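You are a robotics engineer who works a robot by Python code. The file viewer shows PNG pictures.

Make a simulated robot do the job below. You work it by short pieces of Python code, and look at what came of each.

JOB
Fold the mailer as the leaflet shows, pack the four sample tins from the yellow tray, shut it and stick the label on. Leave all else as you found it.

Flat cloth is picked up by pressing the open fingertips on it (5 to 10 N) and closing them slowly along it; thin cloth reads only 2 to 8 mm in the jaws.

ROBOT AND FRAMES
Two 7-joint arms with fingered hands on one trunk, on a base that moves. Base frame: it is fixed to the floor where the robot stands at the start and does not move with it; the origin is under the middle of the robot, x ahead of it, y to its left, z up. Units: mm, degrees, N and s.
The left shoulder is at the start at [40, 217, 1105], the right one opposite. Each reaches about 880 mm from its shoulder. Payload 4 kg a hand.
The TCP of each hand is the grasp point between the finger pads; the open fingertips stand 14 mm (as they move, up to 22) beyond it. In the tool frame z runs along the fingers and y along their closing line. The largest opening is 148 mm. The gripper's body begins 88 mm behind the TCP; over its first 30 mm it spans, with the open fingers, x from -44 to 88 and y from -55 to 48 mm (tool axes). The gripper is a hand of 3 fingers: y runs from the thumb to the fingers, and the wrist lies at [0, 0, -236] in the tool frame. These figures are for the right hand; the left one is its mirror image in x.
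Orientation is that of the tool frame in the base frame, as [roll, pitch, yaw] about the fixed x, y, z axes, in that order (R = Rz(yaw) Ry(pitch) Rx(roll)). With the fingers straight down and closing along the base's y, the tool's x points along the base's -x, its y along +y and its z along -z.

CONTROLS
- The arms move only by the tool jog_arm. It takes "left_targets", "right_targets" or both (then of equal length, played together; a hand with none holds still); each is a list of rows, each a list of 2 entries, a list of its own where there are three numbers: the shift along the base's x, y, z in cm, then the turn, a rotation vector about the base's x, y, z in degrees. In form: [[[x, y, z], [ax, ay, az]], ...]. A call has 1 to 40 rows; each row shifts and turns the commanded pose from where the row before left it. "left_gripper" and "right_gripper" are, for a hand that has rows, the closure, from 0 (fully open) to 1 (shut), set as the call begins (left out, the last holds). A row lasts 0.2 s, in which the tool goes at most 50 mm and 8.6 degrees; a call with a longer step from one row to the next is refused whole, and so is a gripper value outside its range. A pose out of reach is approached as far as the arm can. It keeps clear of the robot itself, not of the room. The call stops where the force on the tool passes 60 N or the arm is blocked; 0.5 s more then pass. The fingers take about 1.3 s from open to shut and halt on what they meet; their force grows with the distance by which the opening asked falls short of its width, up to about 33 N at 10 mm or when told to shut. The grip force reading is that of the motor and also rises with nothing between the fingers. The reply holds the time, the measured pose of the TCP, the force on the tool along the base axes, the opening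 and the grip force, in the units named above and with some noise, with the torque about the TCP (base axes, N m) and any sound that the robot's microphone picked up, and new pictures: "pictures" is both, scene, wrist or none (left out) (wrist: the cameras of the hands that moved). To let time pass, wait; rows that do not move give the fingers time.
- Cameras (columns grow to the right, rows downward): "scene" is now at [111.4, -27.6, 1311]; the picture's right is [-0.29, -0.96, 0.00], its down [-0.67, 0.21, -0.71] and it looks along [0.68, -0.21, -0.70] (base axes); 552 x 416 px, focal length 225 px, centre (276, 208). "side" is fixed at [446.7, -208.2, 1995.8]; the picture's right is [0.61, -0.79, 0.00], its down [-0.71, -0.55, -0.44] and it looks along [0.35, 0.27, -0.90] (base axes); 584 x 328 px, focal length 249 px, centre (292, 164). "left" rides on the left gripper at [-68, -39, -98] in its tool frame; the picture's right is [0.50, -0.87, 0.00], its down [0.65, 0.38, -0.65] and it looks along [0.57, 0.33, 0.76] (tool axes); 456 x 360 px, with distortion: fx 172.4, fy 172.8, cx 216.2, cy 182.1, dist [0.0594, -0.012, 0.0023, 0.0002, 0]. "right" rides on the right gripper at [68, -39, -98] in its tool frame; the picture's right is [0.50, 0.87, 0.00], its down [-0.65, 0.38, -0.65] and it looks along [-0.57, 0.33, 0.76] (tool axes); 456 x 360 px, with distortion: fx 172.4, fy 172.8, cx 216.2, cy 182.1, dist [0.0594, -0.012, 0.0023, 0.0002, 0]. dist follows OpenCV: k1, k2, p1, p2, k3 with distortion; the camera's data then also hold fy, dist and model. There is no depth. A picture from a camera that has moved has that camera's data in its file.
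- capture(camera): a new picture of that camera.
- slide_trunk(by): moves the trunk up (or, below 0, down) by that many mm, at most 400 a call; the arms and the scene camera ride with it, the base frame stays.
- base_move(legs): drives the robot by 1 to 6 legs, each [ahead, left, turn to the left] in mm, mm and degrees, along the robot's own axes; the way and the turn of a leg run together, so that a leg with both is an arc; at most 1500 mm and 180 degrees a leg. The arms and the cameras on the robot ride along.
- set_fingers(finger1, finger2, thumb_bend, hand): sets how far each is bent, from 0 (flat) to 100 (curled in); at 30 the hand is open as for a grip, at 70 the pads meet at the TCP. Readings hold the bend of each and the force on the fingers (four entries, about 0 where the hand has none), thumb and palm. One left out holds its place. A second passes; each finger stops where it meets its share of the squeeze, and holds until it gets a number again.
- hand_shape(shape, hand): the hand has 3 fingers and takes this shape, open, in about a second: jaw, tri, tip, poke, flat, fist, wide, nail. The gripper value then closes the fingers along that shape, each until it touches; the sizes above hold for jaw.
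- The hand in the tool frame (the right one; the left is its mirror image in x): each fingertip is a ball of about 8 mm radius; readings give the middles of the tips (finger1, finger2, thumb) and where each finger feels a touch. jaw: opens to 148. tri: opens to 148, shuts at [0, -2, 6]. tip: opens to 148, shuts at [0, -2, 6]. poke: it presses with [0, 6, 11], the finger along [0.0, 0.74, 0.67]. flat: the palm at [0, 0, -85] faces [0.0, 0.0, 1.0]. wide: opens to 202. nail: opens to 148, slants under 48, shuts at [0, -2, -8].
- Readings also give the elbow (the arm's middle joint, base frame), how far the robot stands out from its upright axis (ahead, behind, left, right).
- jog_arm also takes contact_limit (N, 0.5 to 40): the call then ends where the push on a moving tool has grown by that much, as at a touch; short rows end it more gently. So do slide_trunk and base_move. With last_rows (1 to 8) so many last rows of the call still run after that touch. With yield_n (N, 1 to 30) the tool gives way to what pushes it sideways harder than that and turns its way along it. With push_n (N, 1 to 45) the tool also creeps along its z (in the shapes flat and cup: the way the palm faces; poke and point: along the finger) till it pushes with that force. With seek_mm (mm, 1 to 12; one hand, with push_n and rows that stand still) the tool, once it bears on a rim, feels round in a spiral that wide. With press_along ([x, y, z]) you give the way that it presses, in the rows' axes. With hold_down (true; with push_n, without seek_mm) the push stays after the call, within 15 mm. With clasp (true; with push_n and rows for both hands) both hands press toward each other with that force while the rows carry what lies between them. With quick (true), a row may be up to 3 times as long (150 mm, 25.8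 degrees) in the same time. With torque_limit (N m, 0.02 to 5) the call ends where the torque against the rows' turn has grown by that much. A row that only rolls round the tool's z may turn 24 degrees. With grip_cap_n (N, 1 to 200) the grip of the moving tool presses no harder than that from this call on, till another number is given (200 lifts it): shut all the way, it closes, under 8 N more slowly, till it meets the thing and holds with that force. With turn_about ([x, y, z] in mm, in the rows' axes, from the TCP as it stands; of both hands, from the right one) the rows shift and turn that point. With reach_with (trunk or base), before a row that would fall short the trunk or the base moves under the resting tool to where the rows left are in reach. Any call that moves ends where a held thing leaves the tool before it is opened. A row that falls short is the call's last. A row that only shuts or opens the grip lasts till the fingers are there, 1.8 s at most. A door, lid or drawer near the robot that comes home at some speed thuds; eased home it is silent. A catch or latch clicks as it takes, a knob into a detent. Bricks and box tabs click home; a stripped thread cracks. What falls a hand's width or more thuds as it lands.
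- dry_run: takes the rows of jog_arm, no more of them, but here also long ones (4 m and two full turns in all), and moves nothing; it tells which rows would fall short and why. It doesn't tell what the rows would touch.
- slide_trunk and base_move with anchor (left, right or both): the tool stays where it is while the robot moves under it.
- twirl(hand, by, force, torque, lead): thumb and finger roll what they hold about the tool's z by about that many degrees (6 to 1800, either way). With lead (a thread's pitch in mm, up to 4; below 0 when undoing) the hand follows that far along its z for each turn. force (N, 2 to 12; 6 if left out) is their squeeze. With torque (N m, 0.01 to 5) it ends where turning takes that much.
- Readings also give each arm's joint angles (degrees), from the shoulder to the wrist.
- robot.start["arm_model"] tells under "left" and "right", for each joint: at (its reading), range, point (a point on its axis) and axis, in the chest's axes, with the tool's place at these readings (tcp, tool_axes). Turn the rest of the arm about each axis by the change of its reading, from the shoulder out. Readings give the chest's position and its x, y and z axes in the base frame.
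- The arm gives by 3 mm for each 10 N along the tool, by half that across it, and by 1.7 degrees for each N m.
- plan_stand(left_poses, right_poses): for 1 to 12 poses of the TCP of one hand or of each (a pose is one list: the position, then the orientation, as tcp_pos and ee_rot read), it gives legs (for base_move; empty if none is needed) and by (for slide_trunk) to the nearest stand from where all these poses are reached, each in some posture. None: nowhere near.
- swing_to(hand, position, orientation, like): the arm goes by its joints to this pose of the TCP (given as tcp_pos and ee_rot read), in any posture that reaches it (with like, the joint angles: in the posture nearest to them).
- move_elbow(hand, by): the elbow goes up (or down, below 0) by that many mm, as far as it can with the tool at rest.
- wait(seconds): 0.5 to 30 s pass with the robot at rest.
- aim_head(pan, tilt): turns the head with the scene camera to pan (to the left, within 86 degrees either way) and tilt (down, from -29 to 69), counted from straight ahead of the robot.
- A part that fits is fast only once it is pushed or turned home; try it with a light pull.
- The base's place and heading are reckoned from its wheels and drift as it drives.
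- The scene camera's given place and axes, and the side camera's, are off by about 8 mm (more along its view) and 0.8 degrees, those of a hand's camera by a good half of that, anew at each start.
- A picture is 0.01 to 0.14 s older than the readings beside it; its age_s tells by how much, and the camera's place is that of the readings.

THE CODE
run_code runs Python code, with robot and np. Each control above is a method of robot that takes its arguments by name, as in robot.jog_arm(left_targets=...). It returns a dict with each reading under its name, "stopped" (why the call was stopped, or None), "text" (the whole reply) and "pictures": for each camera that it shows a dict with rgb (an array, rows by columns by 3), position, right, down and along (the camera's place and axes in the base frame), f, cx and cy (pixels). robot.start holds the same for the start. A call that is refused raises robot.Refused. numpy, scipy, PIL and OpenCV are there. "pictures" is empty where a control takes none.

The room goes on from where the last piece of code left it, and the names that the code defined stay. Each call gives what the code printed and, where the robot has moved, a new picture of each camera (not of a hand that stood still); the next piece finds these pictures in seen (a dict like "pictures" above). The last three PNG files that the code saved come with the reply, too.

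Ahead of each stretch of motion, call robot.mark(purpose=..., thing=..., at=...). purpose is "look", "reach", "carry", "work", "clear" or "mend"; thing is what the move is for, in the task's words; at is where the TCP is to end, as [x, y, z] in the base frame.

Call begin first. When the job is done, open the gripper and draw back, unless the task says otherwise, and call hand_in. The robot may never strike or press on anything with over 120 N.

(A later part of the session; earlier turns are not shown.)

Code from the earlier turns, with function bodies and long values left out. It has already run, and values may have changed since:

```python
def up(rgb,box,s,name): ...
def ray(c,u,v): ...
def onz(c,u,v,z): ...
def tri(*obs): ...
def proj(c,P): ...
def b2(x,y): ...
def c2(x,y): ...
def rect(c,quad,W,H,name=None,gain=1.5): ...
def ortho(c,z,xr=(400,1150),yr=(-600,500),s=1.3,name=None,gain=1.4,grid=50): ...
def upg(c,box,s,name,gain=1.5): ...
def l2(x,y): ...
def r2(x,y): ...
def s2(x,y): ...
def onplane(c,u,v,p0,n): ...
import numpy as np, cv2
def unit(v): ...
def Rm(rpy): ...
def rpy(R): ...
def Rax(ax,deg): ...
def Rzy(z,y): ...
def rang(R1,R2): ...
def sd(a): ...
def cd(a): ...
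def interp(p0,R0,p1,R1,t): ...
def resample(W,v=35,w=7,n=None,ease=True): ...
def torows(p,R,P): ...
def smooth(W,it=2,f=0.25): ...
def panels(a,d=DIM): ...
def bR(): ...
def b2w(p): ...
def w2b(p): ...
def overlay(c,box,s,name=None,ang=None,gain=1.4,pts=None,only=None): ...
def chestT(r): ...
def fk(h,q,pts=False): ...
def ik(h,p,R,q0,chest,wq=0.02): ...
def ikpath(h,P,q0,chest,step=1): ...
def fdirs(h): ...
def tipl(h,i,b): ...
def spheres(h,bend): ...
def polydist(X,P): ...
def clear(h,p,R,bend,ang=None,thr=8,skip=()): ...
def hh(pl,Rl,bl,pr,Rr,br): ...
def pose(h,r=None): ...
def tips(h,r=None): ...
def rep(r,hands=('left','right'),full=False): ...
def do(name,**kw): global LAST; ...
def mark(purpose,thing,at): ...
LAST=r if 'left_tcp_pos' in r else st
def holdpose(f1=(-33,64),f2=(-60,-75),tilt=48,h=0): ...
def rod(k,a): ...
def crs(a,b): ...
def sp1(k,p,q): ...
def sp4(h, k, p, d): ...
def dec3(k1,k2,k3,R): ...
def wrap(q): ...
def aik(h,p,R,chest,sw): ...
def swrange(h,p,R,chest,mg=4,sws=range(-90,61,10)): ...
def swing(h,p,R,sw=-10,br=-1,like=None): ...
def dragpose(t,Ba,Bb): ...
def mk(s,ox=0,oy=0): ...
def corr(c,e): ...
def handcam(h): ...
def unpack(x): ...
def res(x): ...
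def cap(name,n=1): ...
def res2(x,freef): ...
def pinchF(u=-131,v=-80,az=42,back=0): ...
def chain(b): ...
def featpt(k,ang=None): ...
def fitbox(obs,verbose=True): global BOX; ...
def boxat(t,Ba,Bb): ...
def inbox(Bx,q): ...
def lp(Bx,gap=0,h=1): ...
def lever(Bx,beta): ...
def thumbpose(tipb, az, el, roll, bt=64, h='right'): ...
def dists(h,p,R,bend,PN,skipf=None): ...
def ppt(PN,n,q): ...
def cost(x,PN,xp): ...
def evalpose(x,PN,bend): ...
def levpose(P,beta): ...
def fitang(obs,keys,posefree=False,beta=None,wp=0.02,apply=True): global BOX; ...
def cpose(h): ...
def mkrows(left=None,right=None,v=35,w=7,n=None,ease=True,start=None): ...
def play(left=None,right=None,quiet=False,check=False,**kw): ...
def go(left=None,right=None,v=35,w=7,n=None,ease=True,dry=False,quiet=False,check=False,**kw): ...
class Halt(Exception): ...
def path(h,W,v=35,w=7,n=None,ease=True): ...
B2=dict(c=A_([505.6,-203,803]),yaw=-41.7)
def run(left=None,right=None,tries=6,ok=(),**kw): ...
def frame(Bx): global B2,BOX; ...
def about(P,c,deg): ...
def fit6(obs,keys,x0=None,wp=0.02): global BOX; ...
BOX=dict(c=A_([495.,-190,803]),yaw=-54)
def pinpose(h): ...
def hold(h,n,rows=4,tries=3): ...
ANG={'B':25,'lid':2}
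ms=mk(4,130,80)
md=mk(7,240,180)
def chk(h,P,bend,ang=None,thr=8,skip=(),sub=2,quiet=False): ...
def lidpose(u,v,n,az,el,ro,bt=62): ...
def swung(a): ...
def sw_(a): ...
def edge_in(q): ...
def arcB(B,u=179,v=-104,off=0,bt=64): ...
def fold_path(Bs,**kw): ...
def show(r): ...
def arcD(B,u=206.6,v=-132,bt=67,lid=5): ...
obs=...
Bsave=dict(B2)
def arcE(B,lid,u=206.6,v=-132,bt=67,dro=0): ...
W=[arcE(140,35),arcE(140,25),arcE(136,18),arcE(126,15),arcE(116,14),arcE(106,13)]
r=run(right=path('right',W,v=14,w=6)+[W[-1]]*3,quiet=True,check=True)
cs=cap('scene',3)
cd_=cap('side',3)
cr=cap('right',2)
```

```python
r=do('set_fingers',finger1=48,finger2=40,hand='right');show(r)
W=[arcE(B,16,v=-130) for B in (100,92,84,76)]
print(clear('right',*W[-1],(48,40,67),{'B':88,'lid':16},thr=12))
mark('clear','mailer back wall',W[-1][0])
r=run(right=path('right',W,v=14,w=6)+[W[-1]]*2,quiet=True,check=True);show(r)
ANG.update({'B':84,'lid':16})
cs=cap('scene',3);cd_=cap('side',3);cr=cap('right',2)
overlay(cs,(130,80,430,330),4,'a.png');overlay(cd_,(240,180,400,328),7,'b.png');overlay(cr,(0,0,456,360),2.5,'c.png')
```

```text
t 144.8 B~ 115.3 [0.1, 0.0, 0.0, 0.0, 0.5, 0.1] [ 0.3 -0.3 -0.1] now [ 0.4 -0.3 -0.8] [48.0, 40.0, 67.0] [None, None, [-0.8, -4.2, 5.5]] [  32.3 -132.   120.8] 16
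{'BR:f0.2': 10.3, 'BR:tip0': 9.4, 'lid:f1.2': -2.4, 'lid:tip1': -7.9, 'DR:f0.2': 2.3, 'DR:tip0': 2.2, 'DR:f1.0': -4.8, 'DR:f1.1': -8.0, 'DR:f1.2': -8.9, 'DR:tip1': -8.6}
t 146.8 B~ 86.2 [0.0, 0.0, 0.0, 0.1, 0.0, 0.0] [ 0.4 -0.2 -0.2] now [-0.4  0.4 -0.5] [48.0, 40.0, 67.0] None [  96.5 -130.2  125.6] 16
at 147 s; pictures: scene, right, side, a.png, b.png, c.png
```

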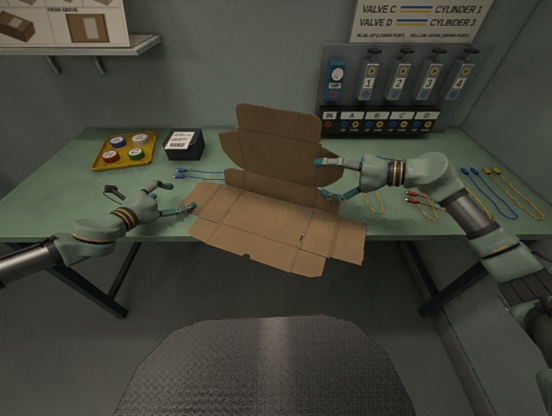

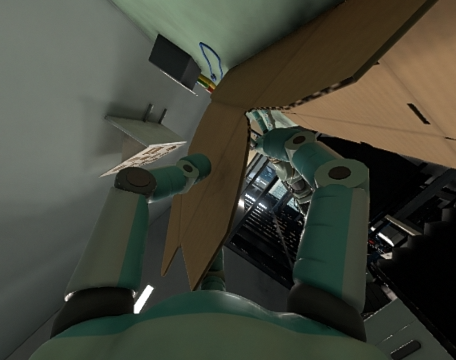

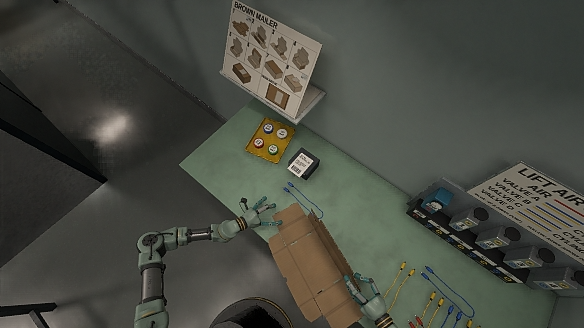

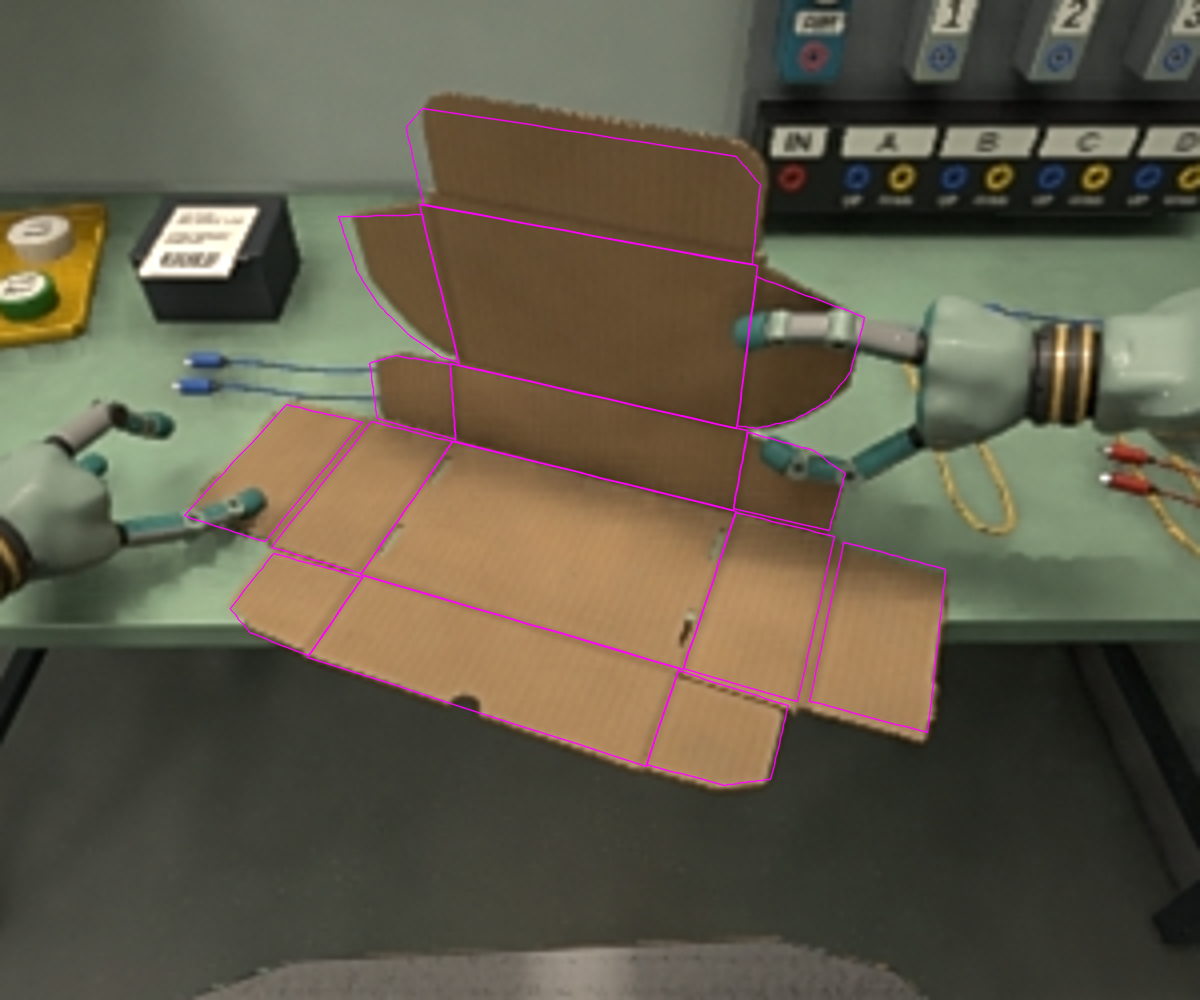

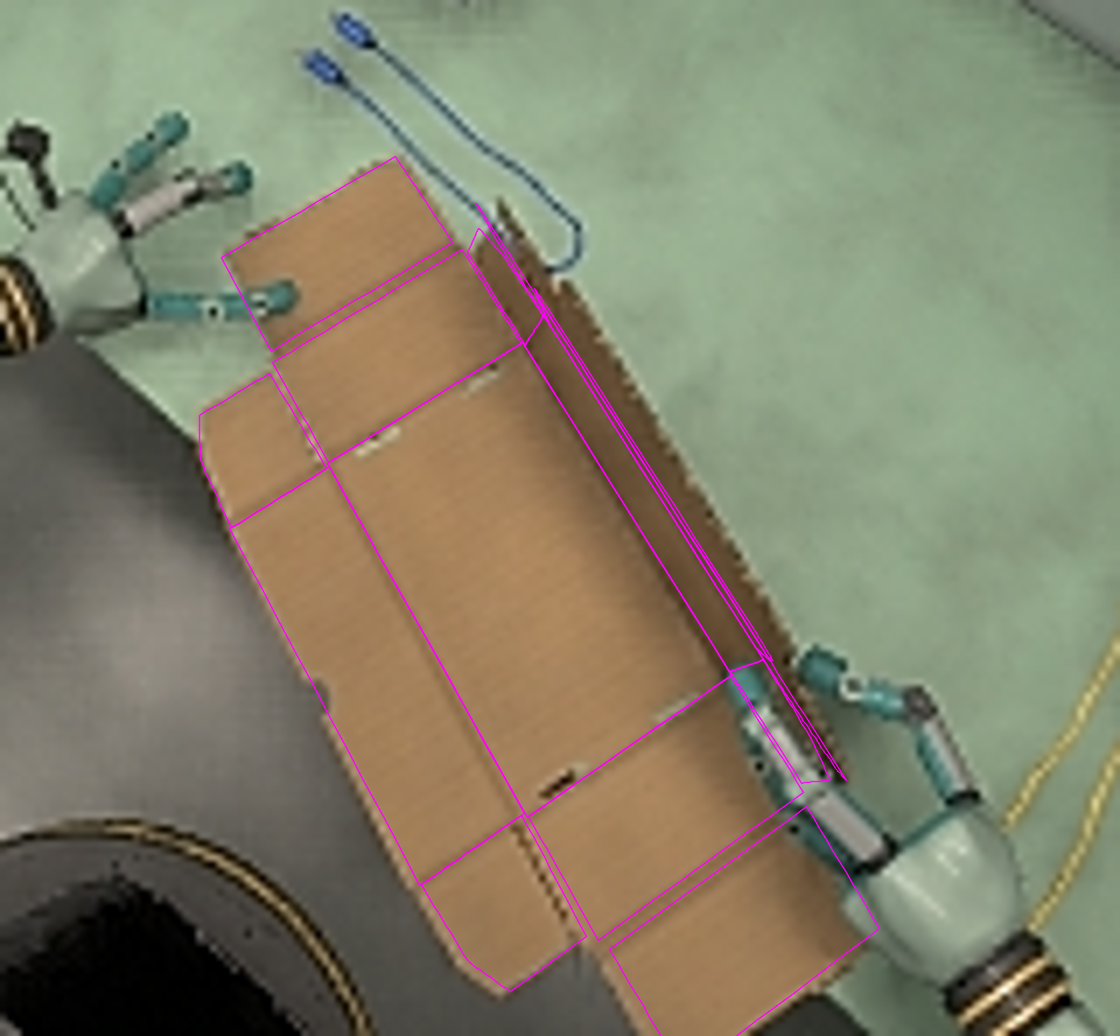

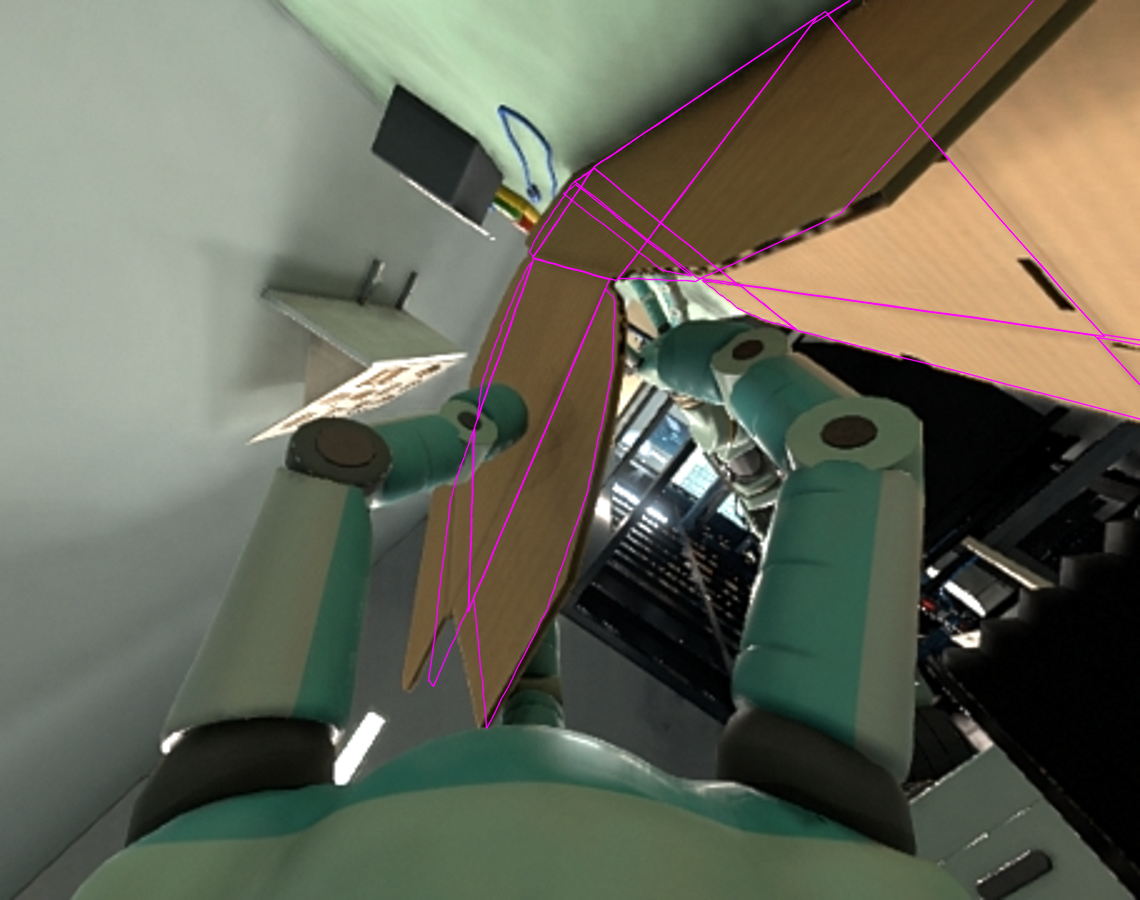

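```python
obs=[(cs,ms,{'Ft_R':(645,768),'Ft_L':(308,657),'C_FR':(681,672),'C_FL':(363,576),'I_FR':(924,740),'I_BL':(287,403),'Lf_L':(433,191),'Lf_R':(762,250),'Df_L':(351,213),'Lh_L':(457,361),'Lh_R':(743,427),'C_BR':(735,512),'C_BL':(456,440)}),
     (cd_,md,{'Ft_R':(416,888),'Ft_L':(231,527),'I_BL':(394,155),'I_FL':(223,257),'Df_L':(499,200),'C_FR':(519,820)})]
x=fitang(obs,['B','lid'],posefree=True);frame(dict(c=BOX['c'],yaw=BOX['yaw']));print(BOX)
def lidp(B,lid,u,v,az,el,dro,n=-9.5,bt=67): return thumbpose(ppt(panels({'B':B,'lid':lid}),'lid',[u,v,n]),az,el,-(B+lid)+dro,bt)
for az in (76,82,88):
  for dro in (20,24,28):
    p,R=lidp(98,-28,200,-103,az,15,dro)
    print(az,dro,clear('right',p,R,(48,40,67),{'B':98,'lid':-28},thr=6))
```

```text
{'B': 81.1, 'lid': 14.2} dpose [-1.6 -0.1 -0.4  0. ] rms 0.38
{'c': array([ 581.6, -227.4,  803. ]), 'yaw': np.float64(-22.637561711733184)}
76 20 {'lid:f1.2': 1.4, 'lid:tip1': -0.0, 'lid:f2.2': 0.7, 'lid:tip2': 0.5, 'DR:f2.0': 4.8, 'DR:f2.1': 4.6, 'DR:f2.2': 0.7, 'DR:tip2': 2.2}
76 24 {'lid:f1.1': 5.2, 'lid:f1.2': -3.3, 'lid:tip1': -4.7, 'lid:f2.2': 0.7, 'lid:tip2': 0.5, 'DR:f1.1': 4.4, 'DR:f1.2': 2.8, 'DR:f2.0': 4.1, 'DR:f2.1': 4.1, 'DR:f2.2': 0.7, 'DR:tip2': 2.2}
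76 28 {'lid:f1.1': 1.5, 'lid:f1.2': -7.9, 'lid:tip1': -8.6, 'lid:f2.2': 0.6, 'lid:tip2': 0.5, 'DR:f1.1': -0.2, 'DR:f1.2': -2.0, 'DR:f2.0': 3.4, 'DR:f2.1': 3.6, 'DR:f2.2': 0.6, 'DR:tip2': 2.2}
82 20 {'lid:f1.2': 2.9, 'lid:tip1': 2.1, 'lid:f2.2': 1.3, 'lid:tip2': 0.5, 'DR:f2.2': 1.3, 'DR:tip2': 2.2}
82 24 {'lid:f1.1': 4.1, 'lid:f1.2': -1.8, 'lid:tip1': -2.6, 'lid:f2.2': 1.3, 'lid:tip2': 0.5, 'DR:f1.1': 3.4, 'DR:f1.2': 2.7, 'DR:f2.2': 1.3, 'DR:tip2': 2.2}
82 28 {'lid:f1.1': 0.1, 'lid:f1.2': -6.6, 'lid:tip1': -7.4, 'lid:f2.2': 1.2, 'lid:tip2': 0.5, 'DR:f1.0': 5.3, 'DR:f1.1': -1.3, 'DR:f1.2': -2.1, 'DR:f2.2': 1.2, 'DR:tip2': 2.2}
88 20 {'lid:f1.2': 4.5, 'lid:tip1': 4.3, 'lid:f2.2': 1.9, 'lid:tip2': 0.5, 'DR:f2.2': 1.9, 'DR:tip2': 2.2}
88 24 {'lid:f1.1': 3.0, 'lid:f1.2': -0.2, 'lid:tip1': -0.4, 'lid:f2.2': 1.9, 'lid:tip2': 0.5, 'DR:f1.0': 4.9, 'DR:f1.1': 2.4, 'DR:f1.2': 2.6, 'DR:f2.2': 1.9, 'DR:tip2': 2.2}
88 28 {'lid:f1.1': -1.2, 'lid:f1.2': -5.1, 'lid:tip1': -5.3, 'lid:f2.2': 1.8, 'lid:tip2': 0.5, 'DR:f1.0': 0.7, 'DR:f1.1': -2.4, 'DR:f1.2': -2.0, 'DR:f2.2': 1.8, 'DR:tip2': 2.2}
at 147 s; pictures: none, as the robot has not moved
```

```python
HS=lambda h:holdpose((12,100),(12,-42),28,h)
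print(HS(0)[0],rpy(HS(0)[1]),swrange('left',*HS(0),chestT(LAST)))
for a in ({'B':81,'lid':14},{'B':90,'lid':0},{'B':90,'lid':-30},{'B':81,'F':100},{'B':81,'F':120},{'B':81,'F':140}):
    print(a,{k:v for k,v in clear('left',*HS(1),(31,30,69),a,thr=16,skip=('base','SL')).items() if 'table' not in k})
p,R=pose('left')
W=smooth([(p,R),(p+[0,0,34],R),holdpose((-25,290),(-25,148),55,45),HS(45),HS(22)])+[HS(7)]
PL=resample(W,38,7.5)
chk('left',PL,(31,30,69),thr=10)
print(robot.dry_run(left_targets=torows(p,R,PL))['text'])
print(hh(*HS(0),(31,30,69),*lidp(90,-32,200,-103,82,15,24),(48,40,67)))
```

```text
[ 634.7 -218.1  835.5] [-152.    -0.  -112.6] + ###5555########3  - ###############3 [84, 17, -92, 88, -140, 80, 31] [72, 16, -73, 88, 82, -97, -105]
{'B': 81, 'lid': 14} {'B:f2.1': 15.9, 'B:f2.2': 14.5, 'B:tip2': 14.1, 'lid:f2.1': 11.5}
{'B': 90, 'lid': 0} {'B:f2.1': 4.5, 'B:f2.2': 8.2, 'B:tip2': 9.1, 'lid:f2.0': 7.6, 'lid:f2.1': 1.4, 'lid:f2.2': 14.4}
{'B': 90, 'lid': -30} {'B:f2.1': 4.5, 'B:f2.2': 8.2, 'B:tip2': 9.1, 'lid:f2.1': 4.5, 'lid:f2.2': 14.4}
{'B': 81, 'F': 100} {'B:f2.1': 15.9, 'B:f2.2': 14.5, 'B:tip2': 14.1, 'lid:f2.1': 15.3}
{'B': 81, 'F': 120} {'B:f2.1': 15.9, 'B:f2.2': 14.5, 'B:tip2': 14.1, 'lid:f2.1': 15.3}
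{'B': 81, 'F': 140} {'F:f0.0': 15.6, 'F:f0.1': 7.0, 'F:f1.0': 15.6, 'F:f1.1': 6.6, 'B:f2.1': 15.9, 'B:f2.2': 14.5, 'B:tip2': 14.1, 'lid:f2.1': 15.3}
  chk left 11 {'base:tip0': (6.0, 10.0), 'base:tip1': (6.2, 10.0), 'IL:tip1': (7.5, 0.0), 'table:tip0': (8.7, 10.0), 'table:tip1': (8.9, 10.0), 'lid:f2.1': (9.1, 9.0), 'IL:f1.2': (9.3, 0.0)}
every row is in reach
left fingertips at the last pose, as now bent (base frame): [[637.0, -144.0, 813.0], [584.0, -274.0, 812.0], [647.0, -223.0, 835.0]]
(85, 'f1.0', 'tip0')
at 147 s; pictures: scene, side
```

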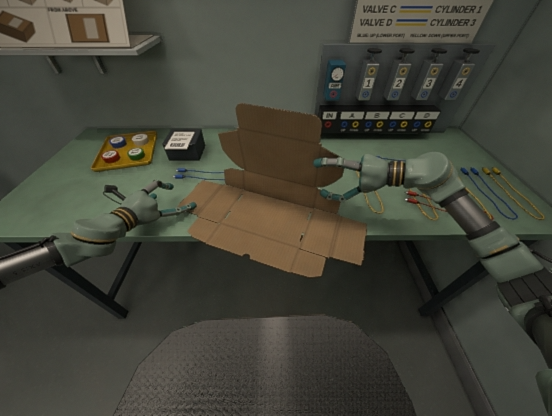

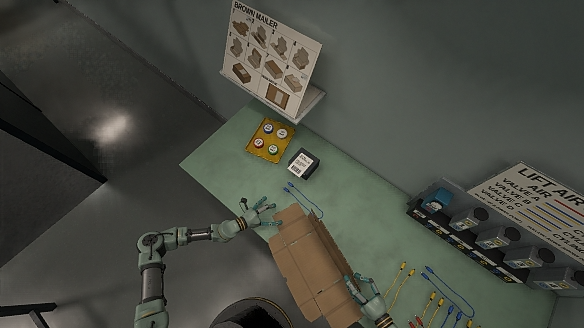

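```python
HS=lambda h:holdpose((10,100),(10,-42),28,h)
p,R=pose('left')
W=smooth([(p,R),(p+[0,0,36],R),holdpose((-25,290),(-25,148),55,45),HS(45),HS(22)])+[HS(7)]
PL=[(p+[0,0,7],R)]+resample([(p+[0,0,7],R)]+W[1:],38,7.5)
mark('reach','mailer base',HS(0)[0])
r=run(left=PL,check=True)
mark('work','mailer base',HS(0)[0])
r=hold('left',24,rows=5)
cs=cap('scene',3);cd_=cap('side',3)
overlay(cs,(130,80,430,330),4,'a.png');overlay(cd_,(240,180,400,328),7,'b.png')
```

```text
t 149.5 stopped: None
  left p [633.4, -217.2, 836.6] rot [-152.9, 0.0, -112.3] F [1.5, 2.1, 4.5] T [-0.08, 0.24, -0.1] w 71.2 gf 2.6 bend [31.0, 29.0, 69.0] ff [0.6, 3.8, 0.0, 0.0, 0.0, 0.0]
    q [96.7, 15.0, -111.1, 88.7, 89.5, -64.3, -102.0] elbow [416.3, 66.2, 1134.2] tips(box) [[11.1, 99.2, 9.9], [9.9, -42.6, 9.6], [57.2, 29.3, 33.4]]
  >> left_touch: [[-73.2, 46.9, 13.3], [75.9, 50.2, 11.1], -]
  >> left joints allow a turn about the tool's z of: [70.0, -270.0]
   cmd-meas left [-0.5 -0.1  5.9] 1.0
t 150.8 stopped: None
  left p [631.4, -217.3, 834.8] rot [-153.6, -0.1, -112.7] F [-1.4, 2.0, 24.3] T [0.17, 0.98, -0.08] w 71.3 gf 11.9 bend [31.0, 30.0, 69.0] ff [9.9, 13.6, 0.1, 0.0, 0.0, 0.0]
    q [96.3, 14.8, -110.9, 87.6, 91.0, -64.4, -103.6] elbow [416.6, 64.3, 1135.7] tips(box) [[11.3, 98.6, 8.5], [8.2, -41.8, 8.2], [55.4, 28.3, 31.4]]
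  >> left_mean force: [-0.67, 2.53, 17.74]
  >> left_still pressing with: 24
  >> left_touch: [[-73.6, 46.5, 12.5], [75.3, 47.4, 12.2], -]
  >> right_mean force: [-0.21, 0.08, -0.15]
  >> left joints allow a turn about the tool's z of: [70.0, -270.0]
at 151 s; pictures: scene, left, side, a.png, b.png
```

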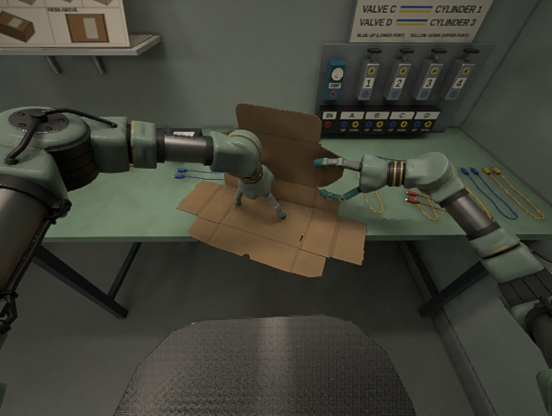

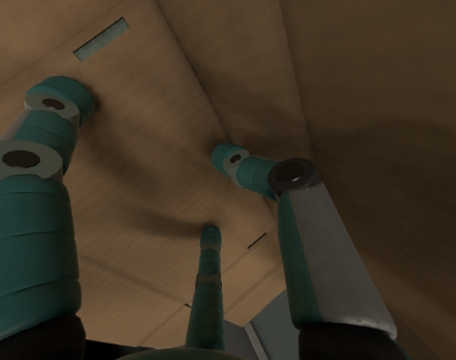

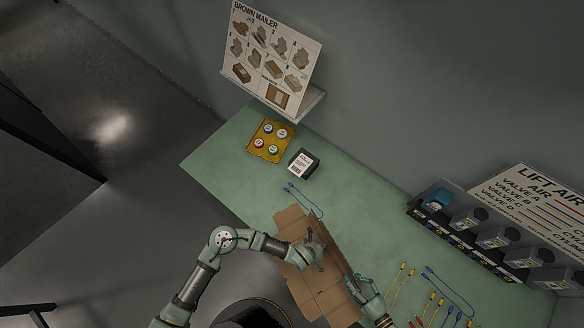

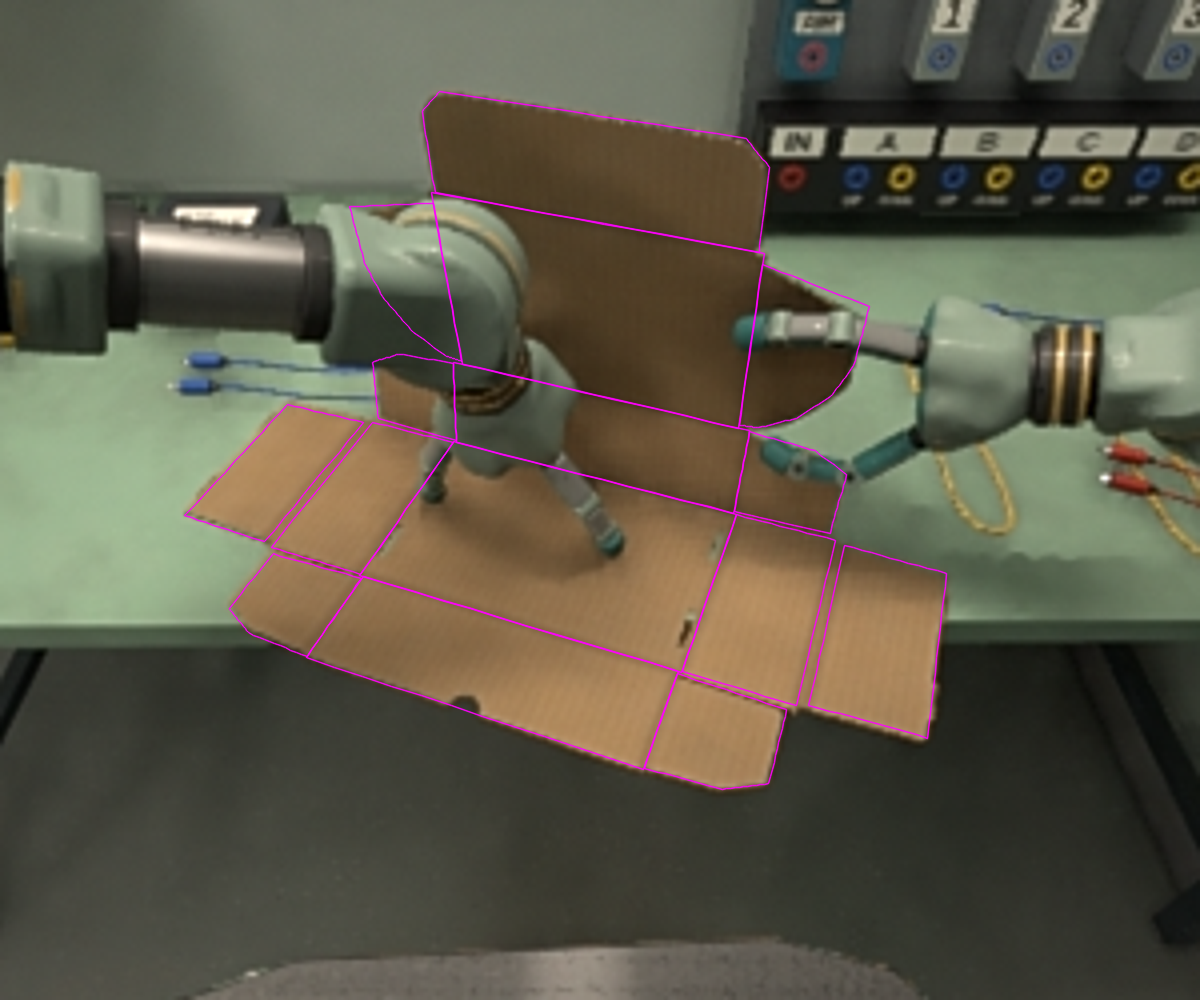

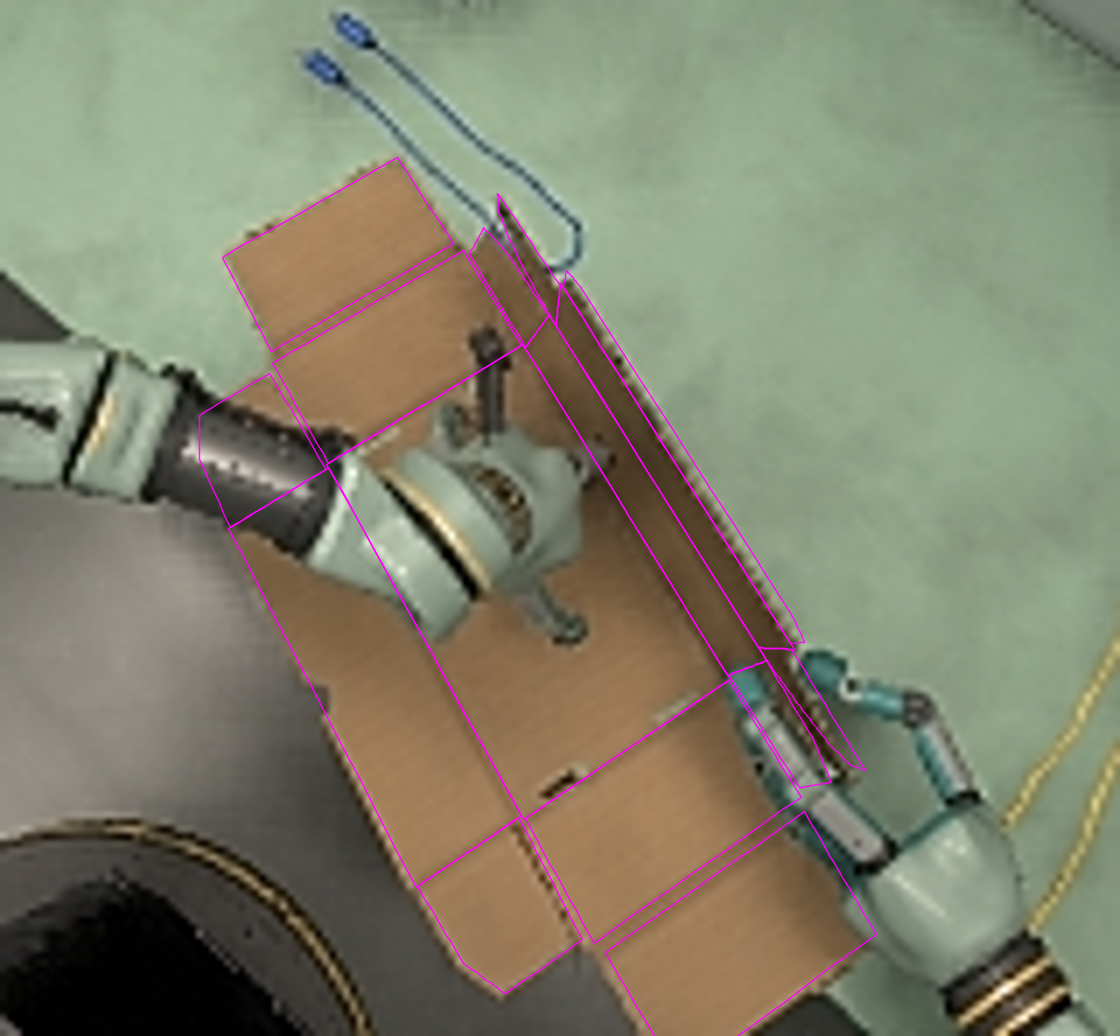

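```python
ANG['DR']=6
W1=[lidp(81,14,202,-104,84,15,2,n=-15)]
chk('right',path('right',W1,v=10),(48,40,67),thr=8)
W2=[lidp(82,12,200,-103,82,15,22,n=-10)]+[lidp(B,l,200,-103,82,15,24) for B,l in ((84,0),(86,-12),(88,-24),(89,-32))]
mark('work','mailer lid',W2[-1][0])
r=run(right=path('right',W1+W2,v=16,w=6.5)+[W2[-1]]*2,quiet=True,check=True);show(r)
ANG.update({'B':89,'lid':-32})
cs=cap('scene',3);cd_=cap('side',3);cr=cap('right',2)
overlay(cs,(130,80,430,330),4,'a.png');overlay(cd_,(240,180,400,328),7,'b.png');overlay(cr,(0,0,456,360),2.5,'c.png')
```

```text
chk right 4 {'DR:f1.0': (2.1, 0.0), 'lid:tip2': (6.4, 3.0), 'DR:f1.1': (6.7, 0.0), 'DR:tip2': (7.2, 2.5)}
t 153.7 B~ 77.4 [0.0, 5.5, 0.1, 0.1, 8.2, 0.1] [ 4.5 -1.1  2.2] now [ 4.8 -0.7  2.5] [48.0, 39.0, 66.0] [None, [-60.8, 28.2, 10.8], [2.2, -11.3, 4.7]] [ 111.5 -103.1  108.7] 24
at 154 s; pictures: scene, right, side, a.png, b.png, c.png
```

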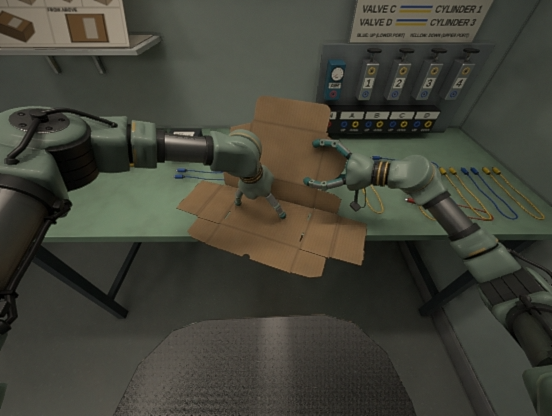

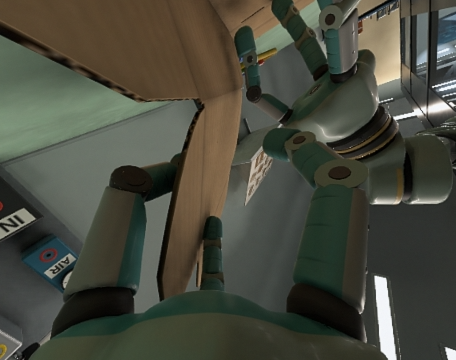

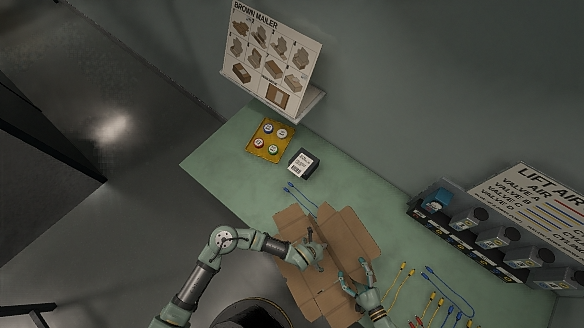

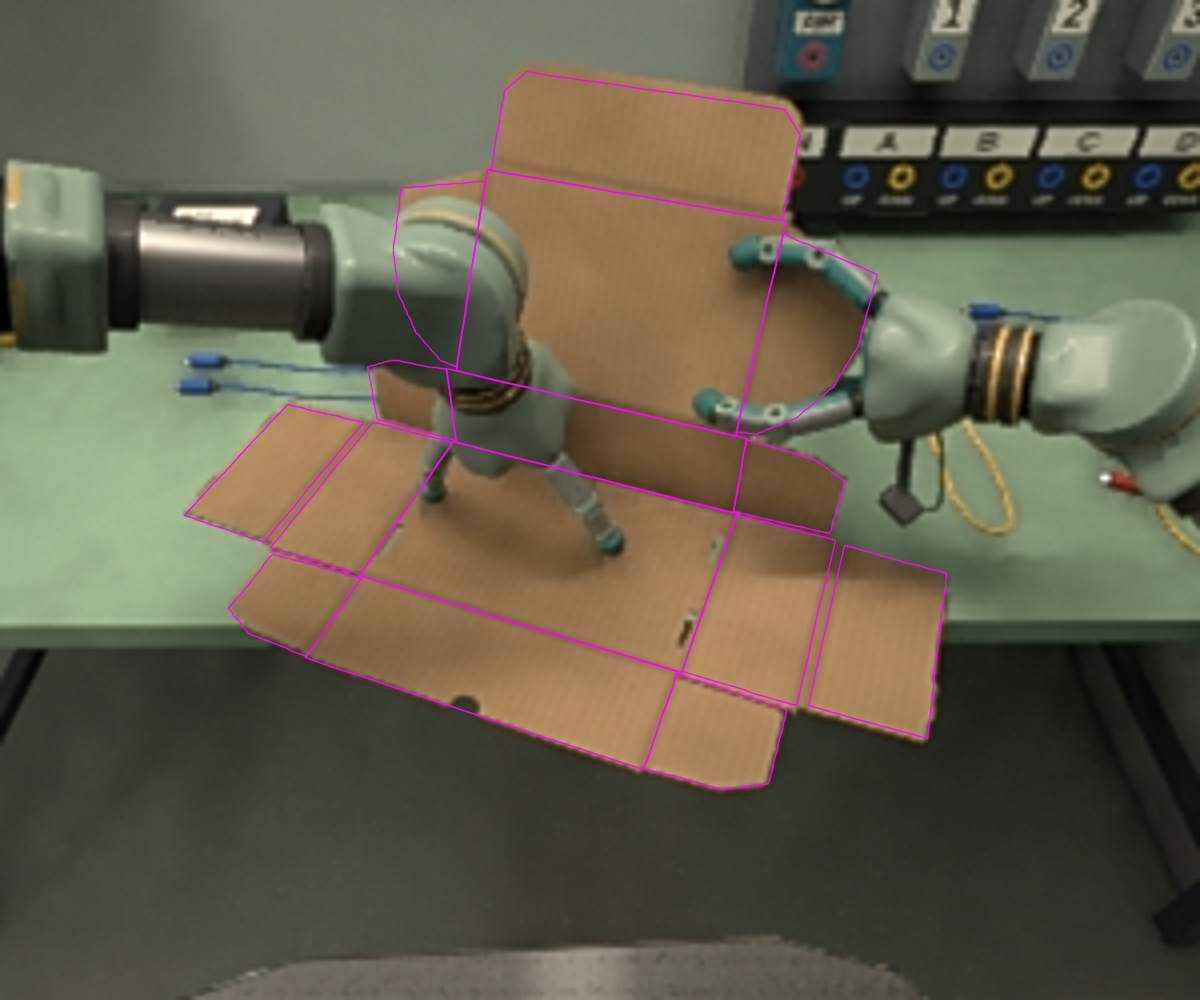

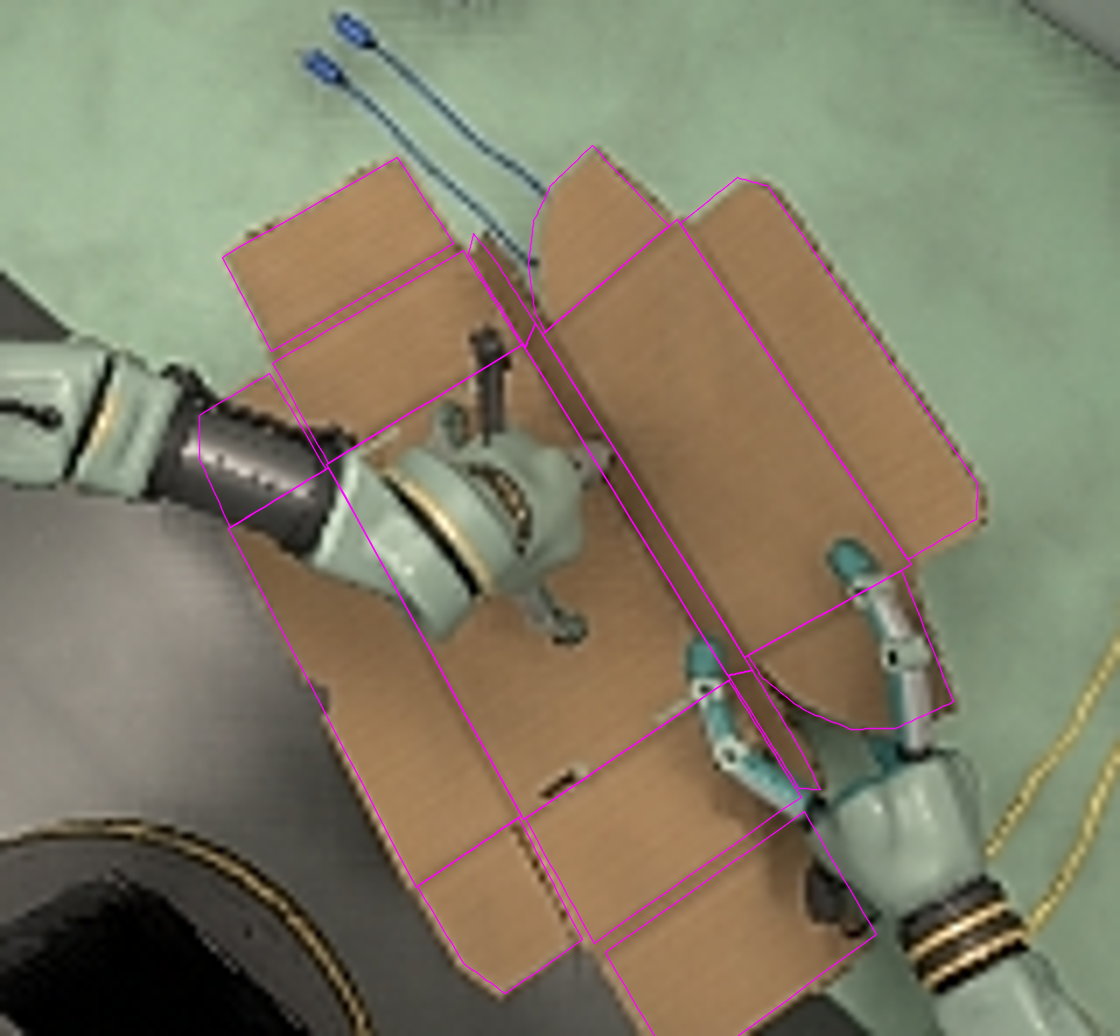

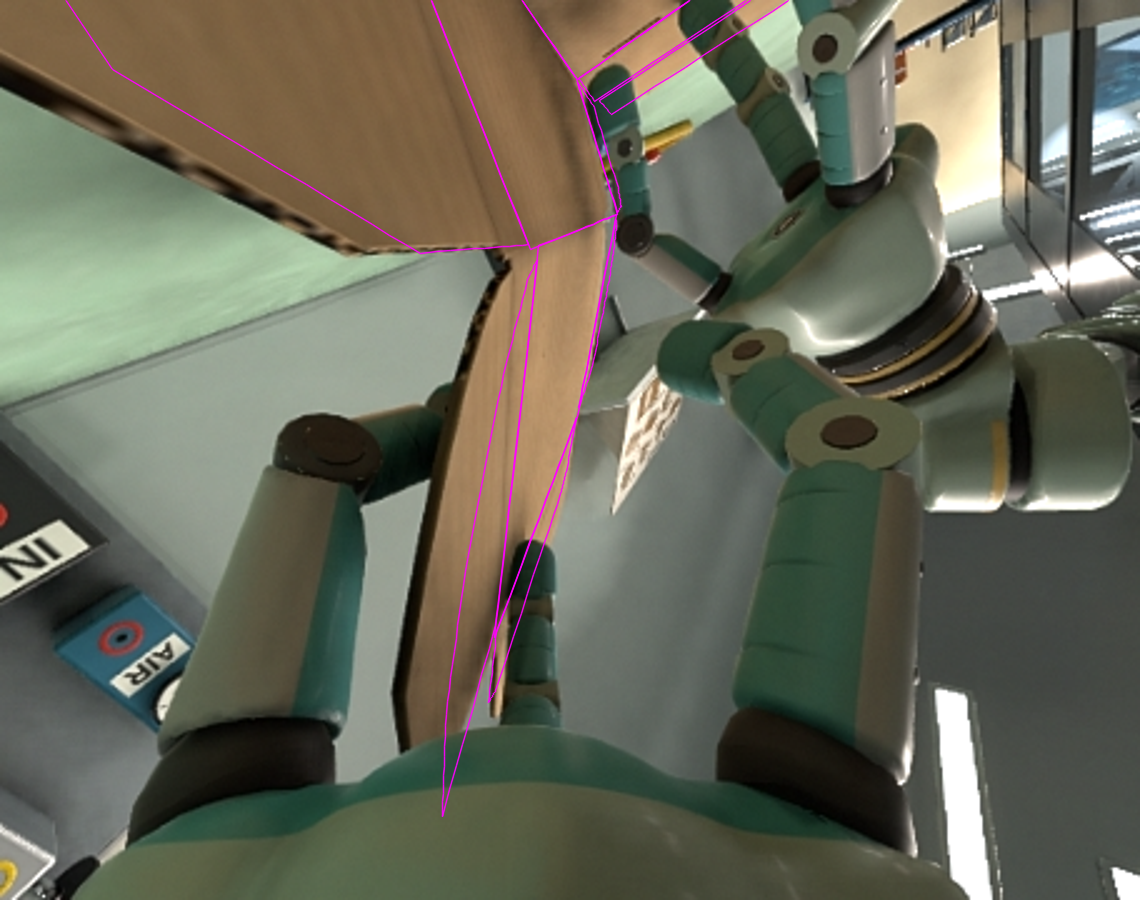

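```python
W=[lidp(84,-18,200,-103,83,15,16,n=-11),lidp(79,-8,200,-106,86,15,0,n=-18)]
mark('clear','mailer lid',W[-1][0])
r=run(right=path('right',W,v=16,w=6.5)+[W[-1]],quiet=True,check=True);show(r)
ANG.update({'B':78,'lid':-8,'DR':0})
cs=cap('scene',3);cd_=cap('side',3);cr=cap('right',2)
overlay(cs,(130,80,430,330),4,'a.png');overlay(cd_,(240,180,400,328),7,'b.png');overlay(cr,(0,0,456,360),2.5,'c.png')
```

```text
t 156.6 B~ 74.6 [0.1, 0.0, 0.1, 0.0, 0.1, 0.0] None now [-1.2  0.2 -0.3] [48.0, 40.0, 67.0] None [ 120.3 -106.3  116.7] 24
at 157 s; pictures: scene, right, side, a.png, b.png, c.png
```

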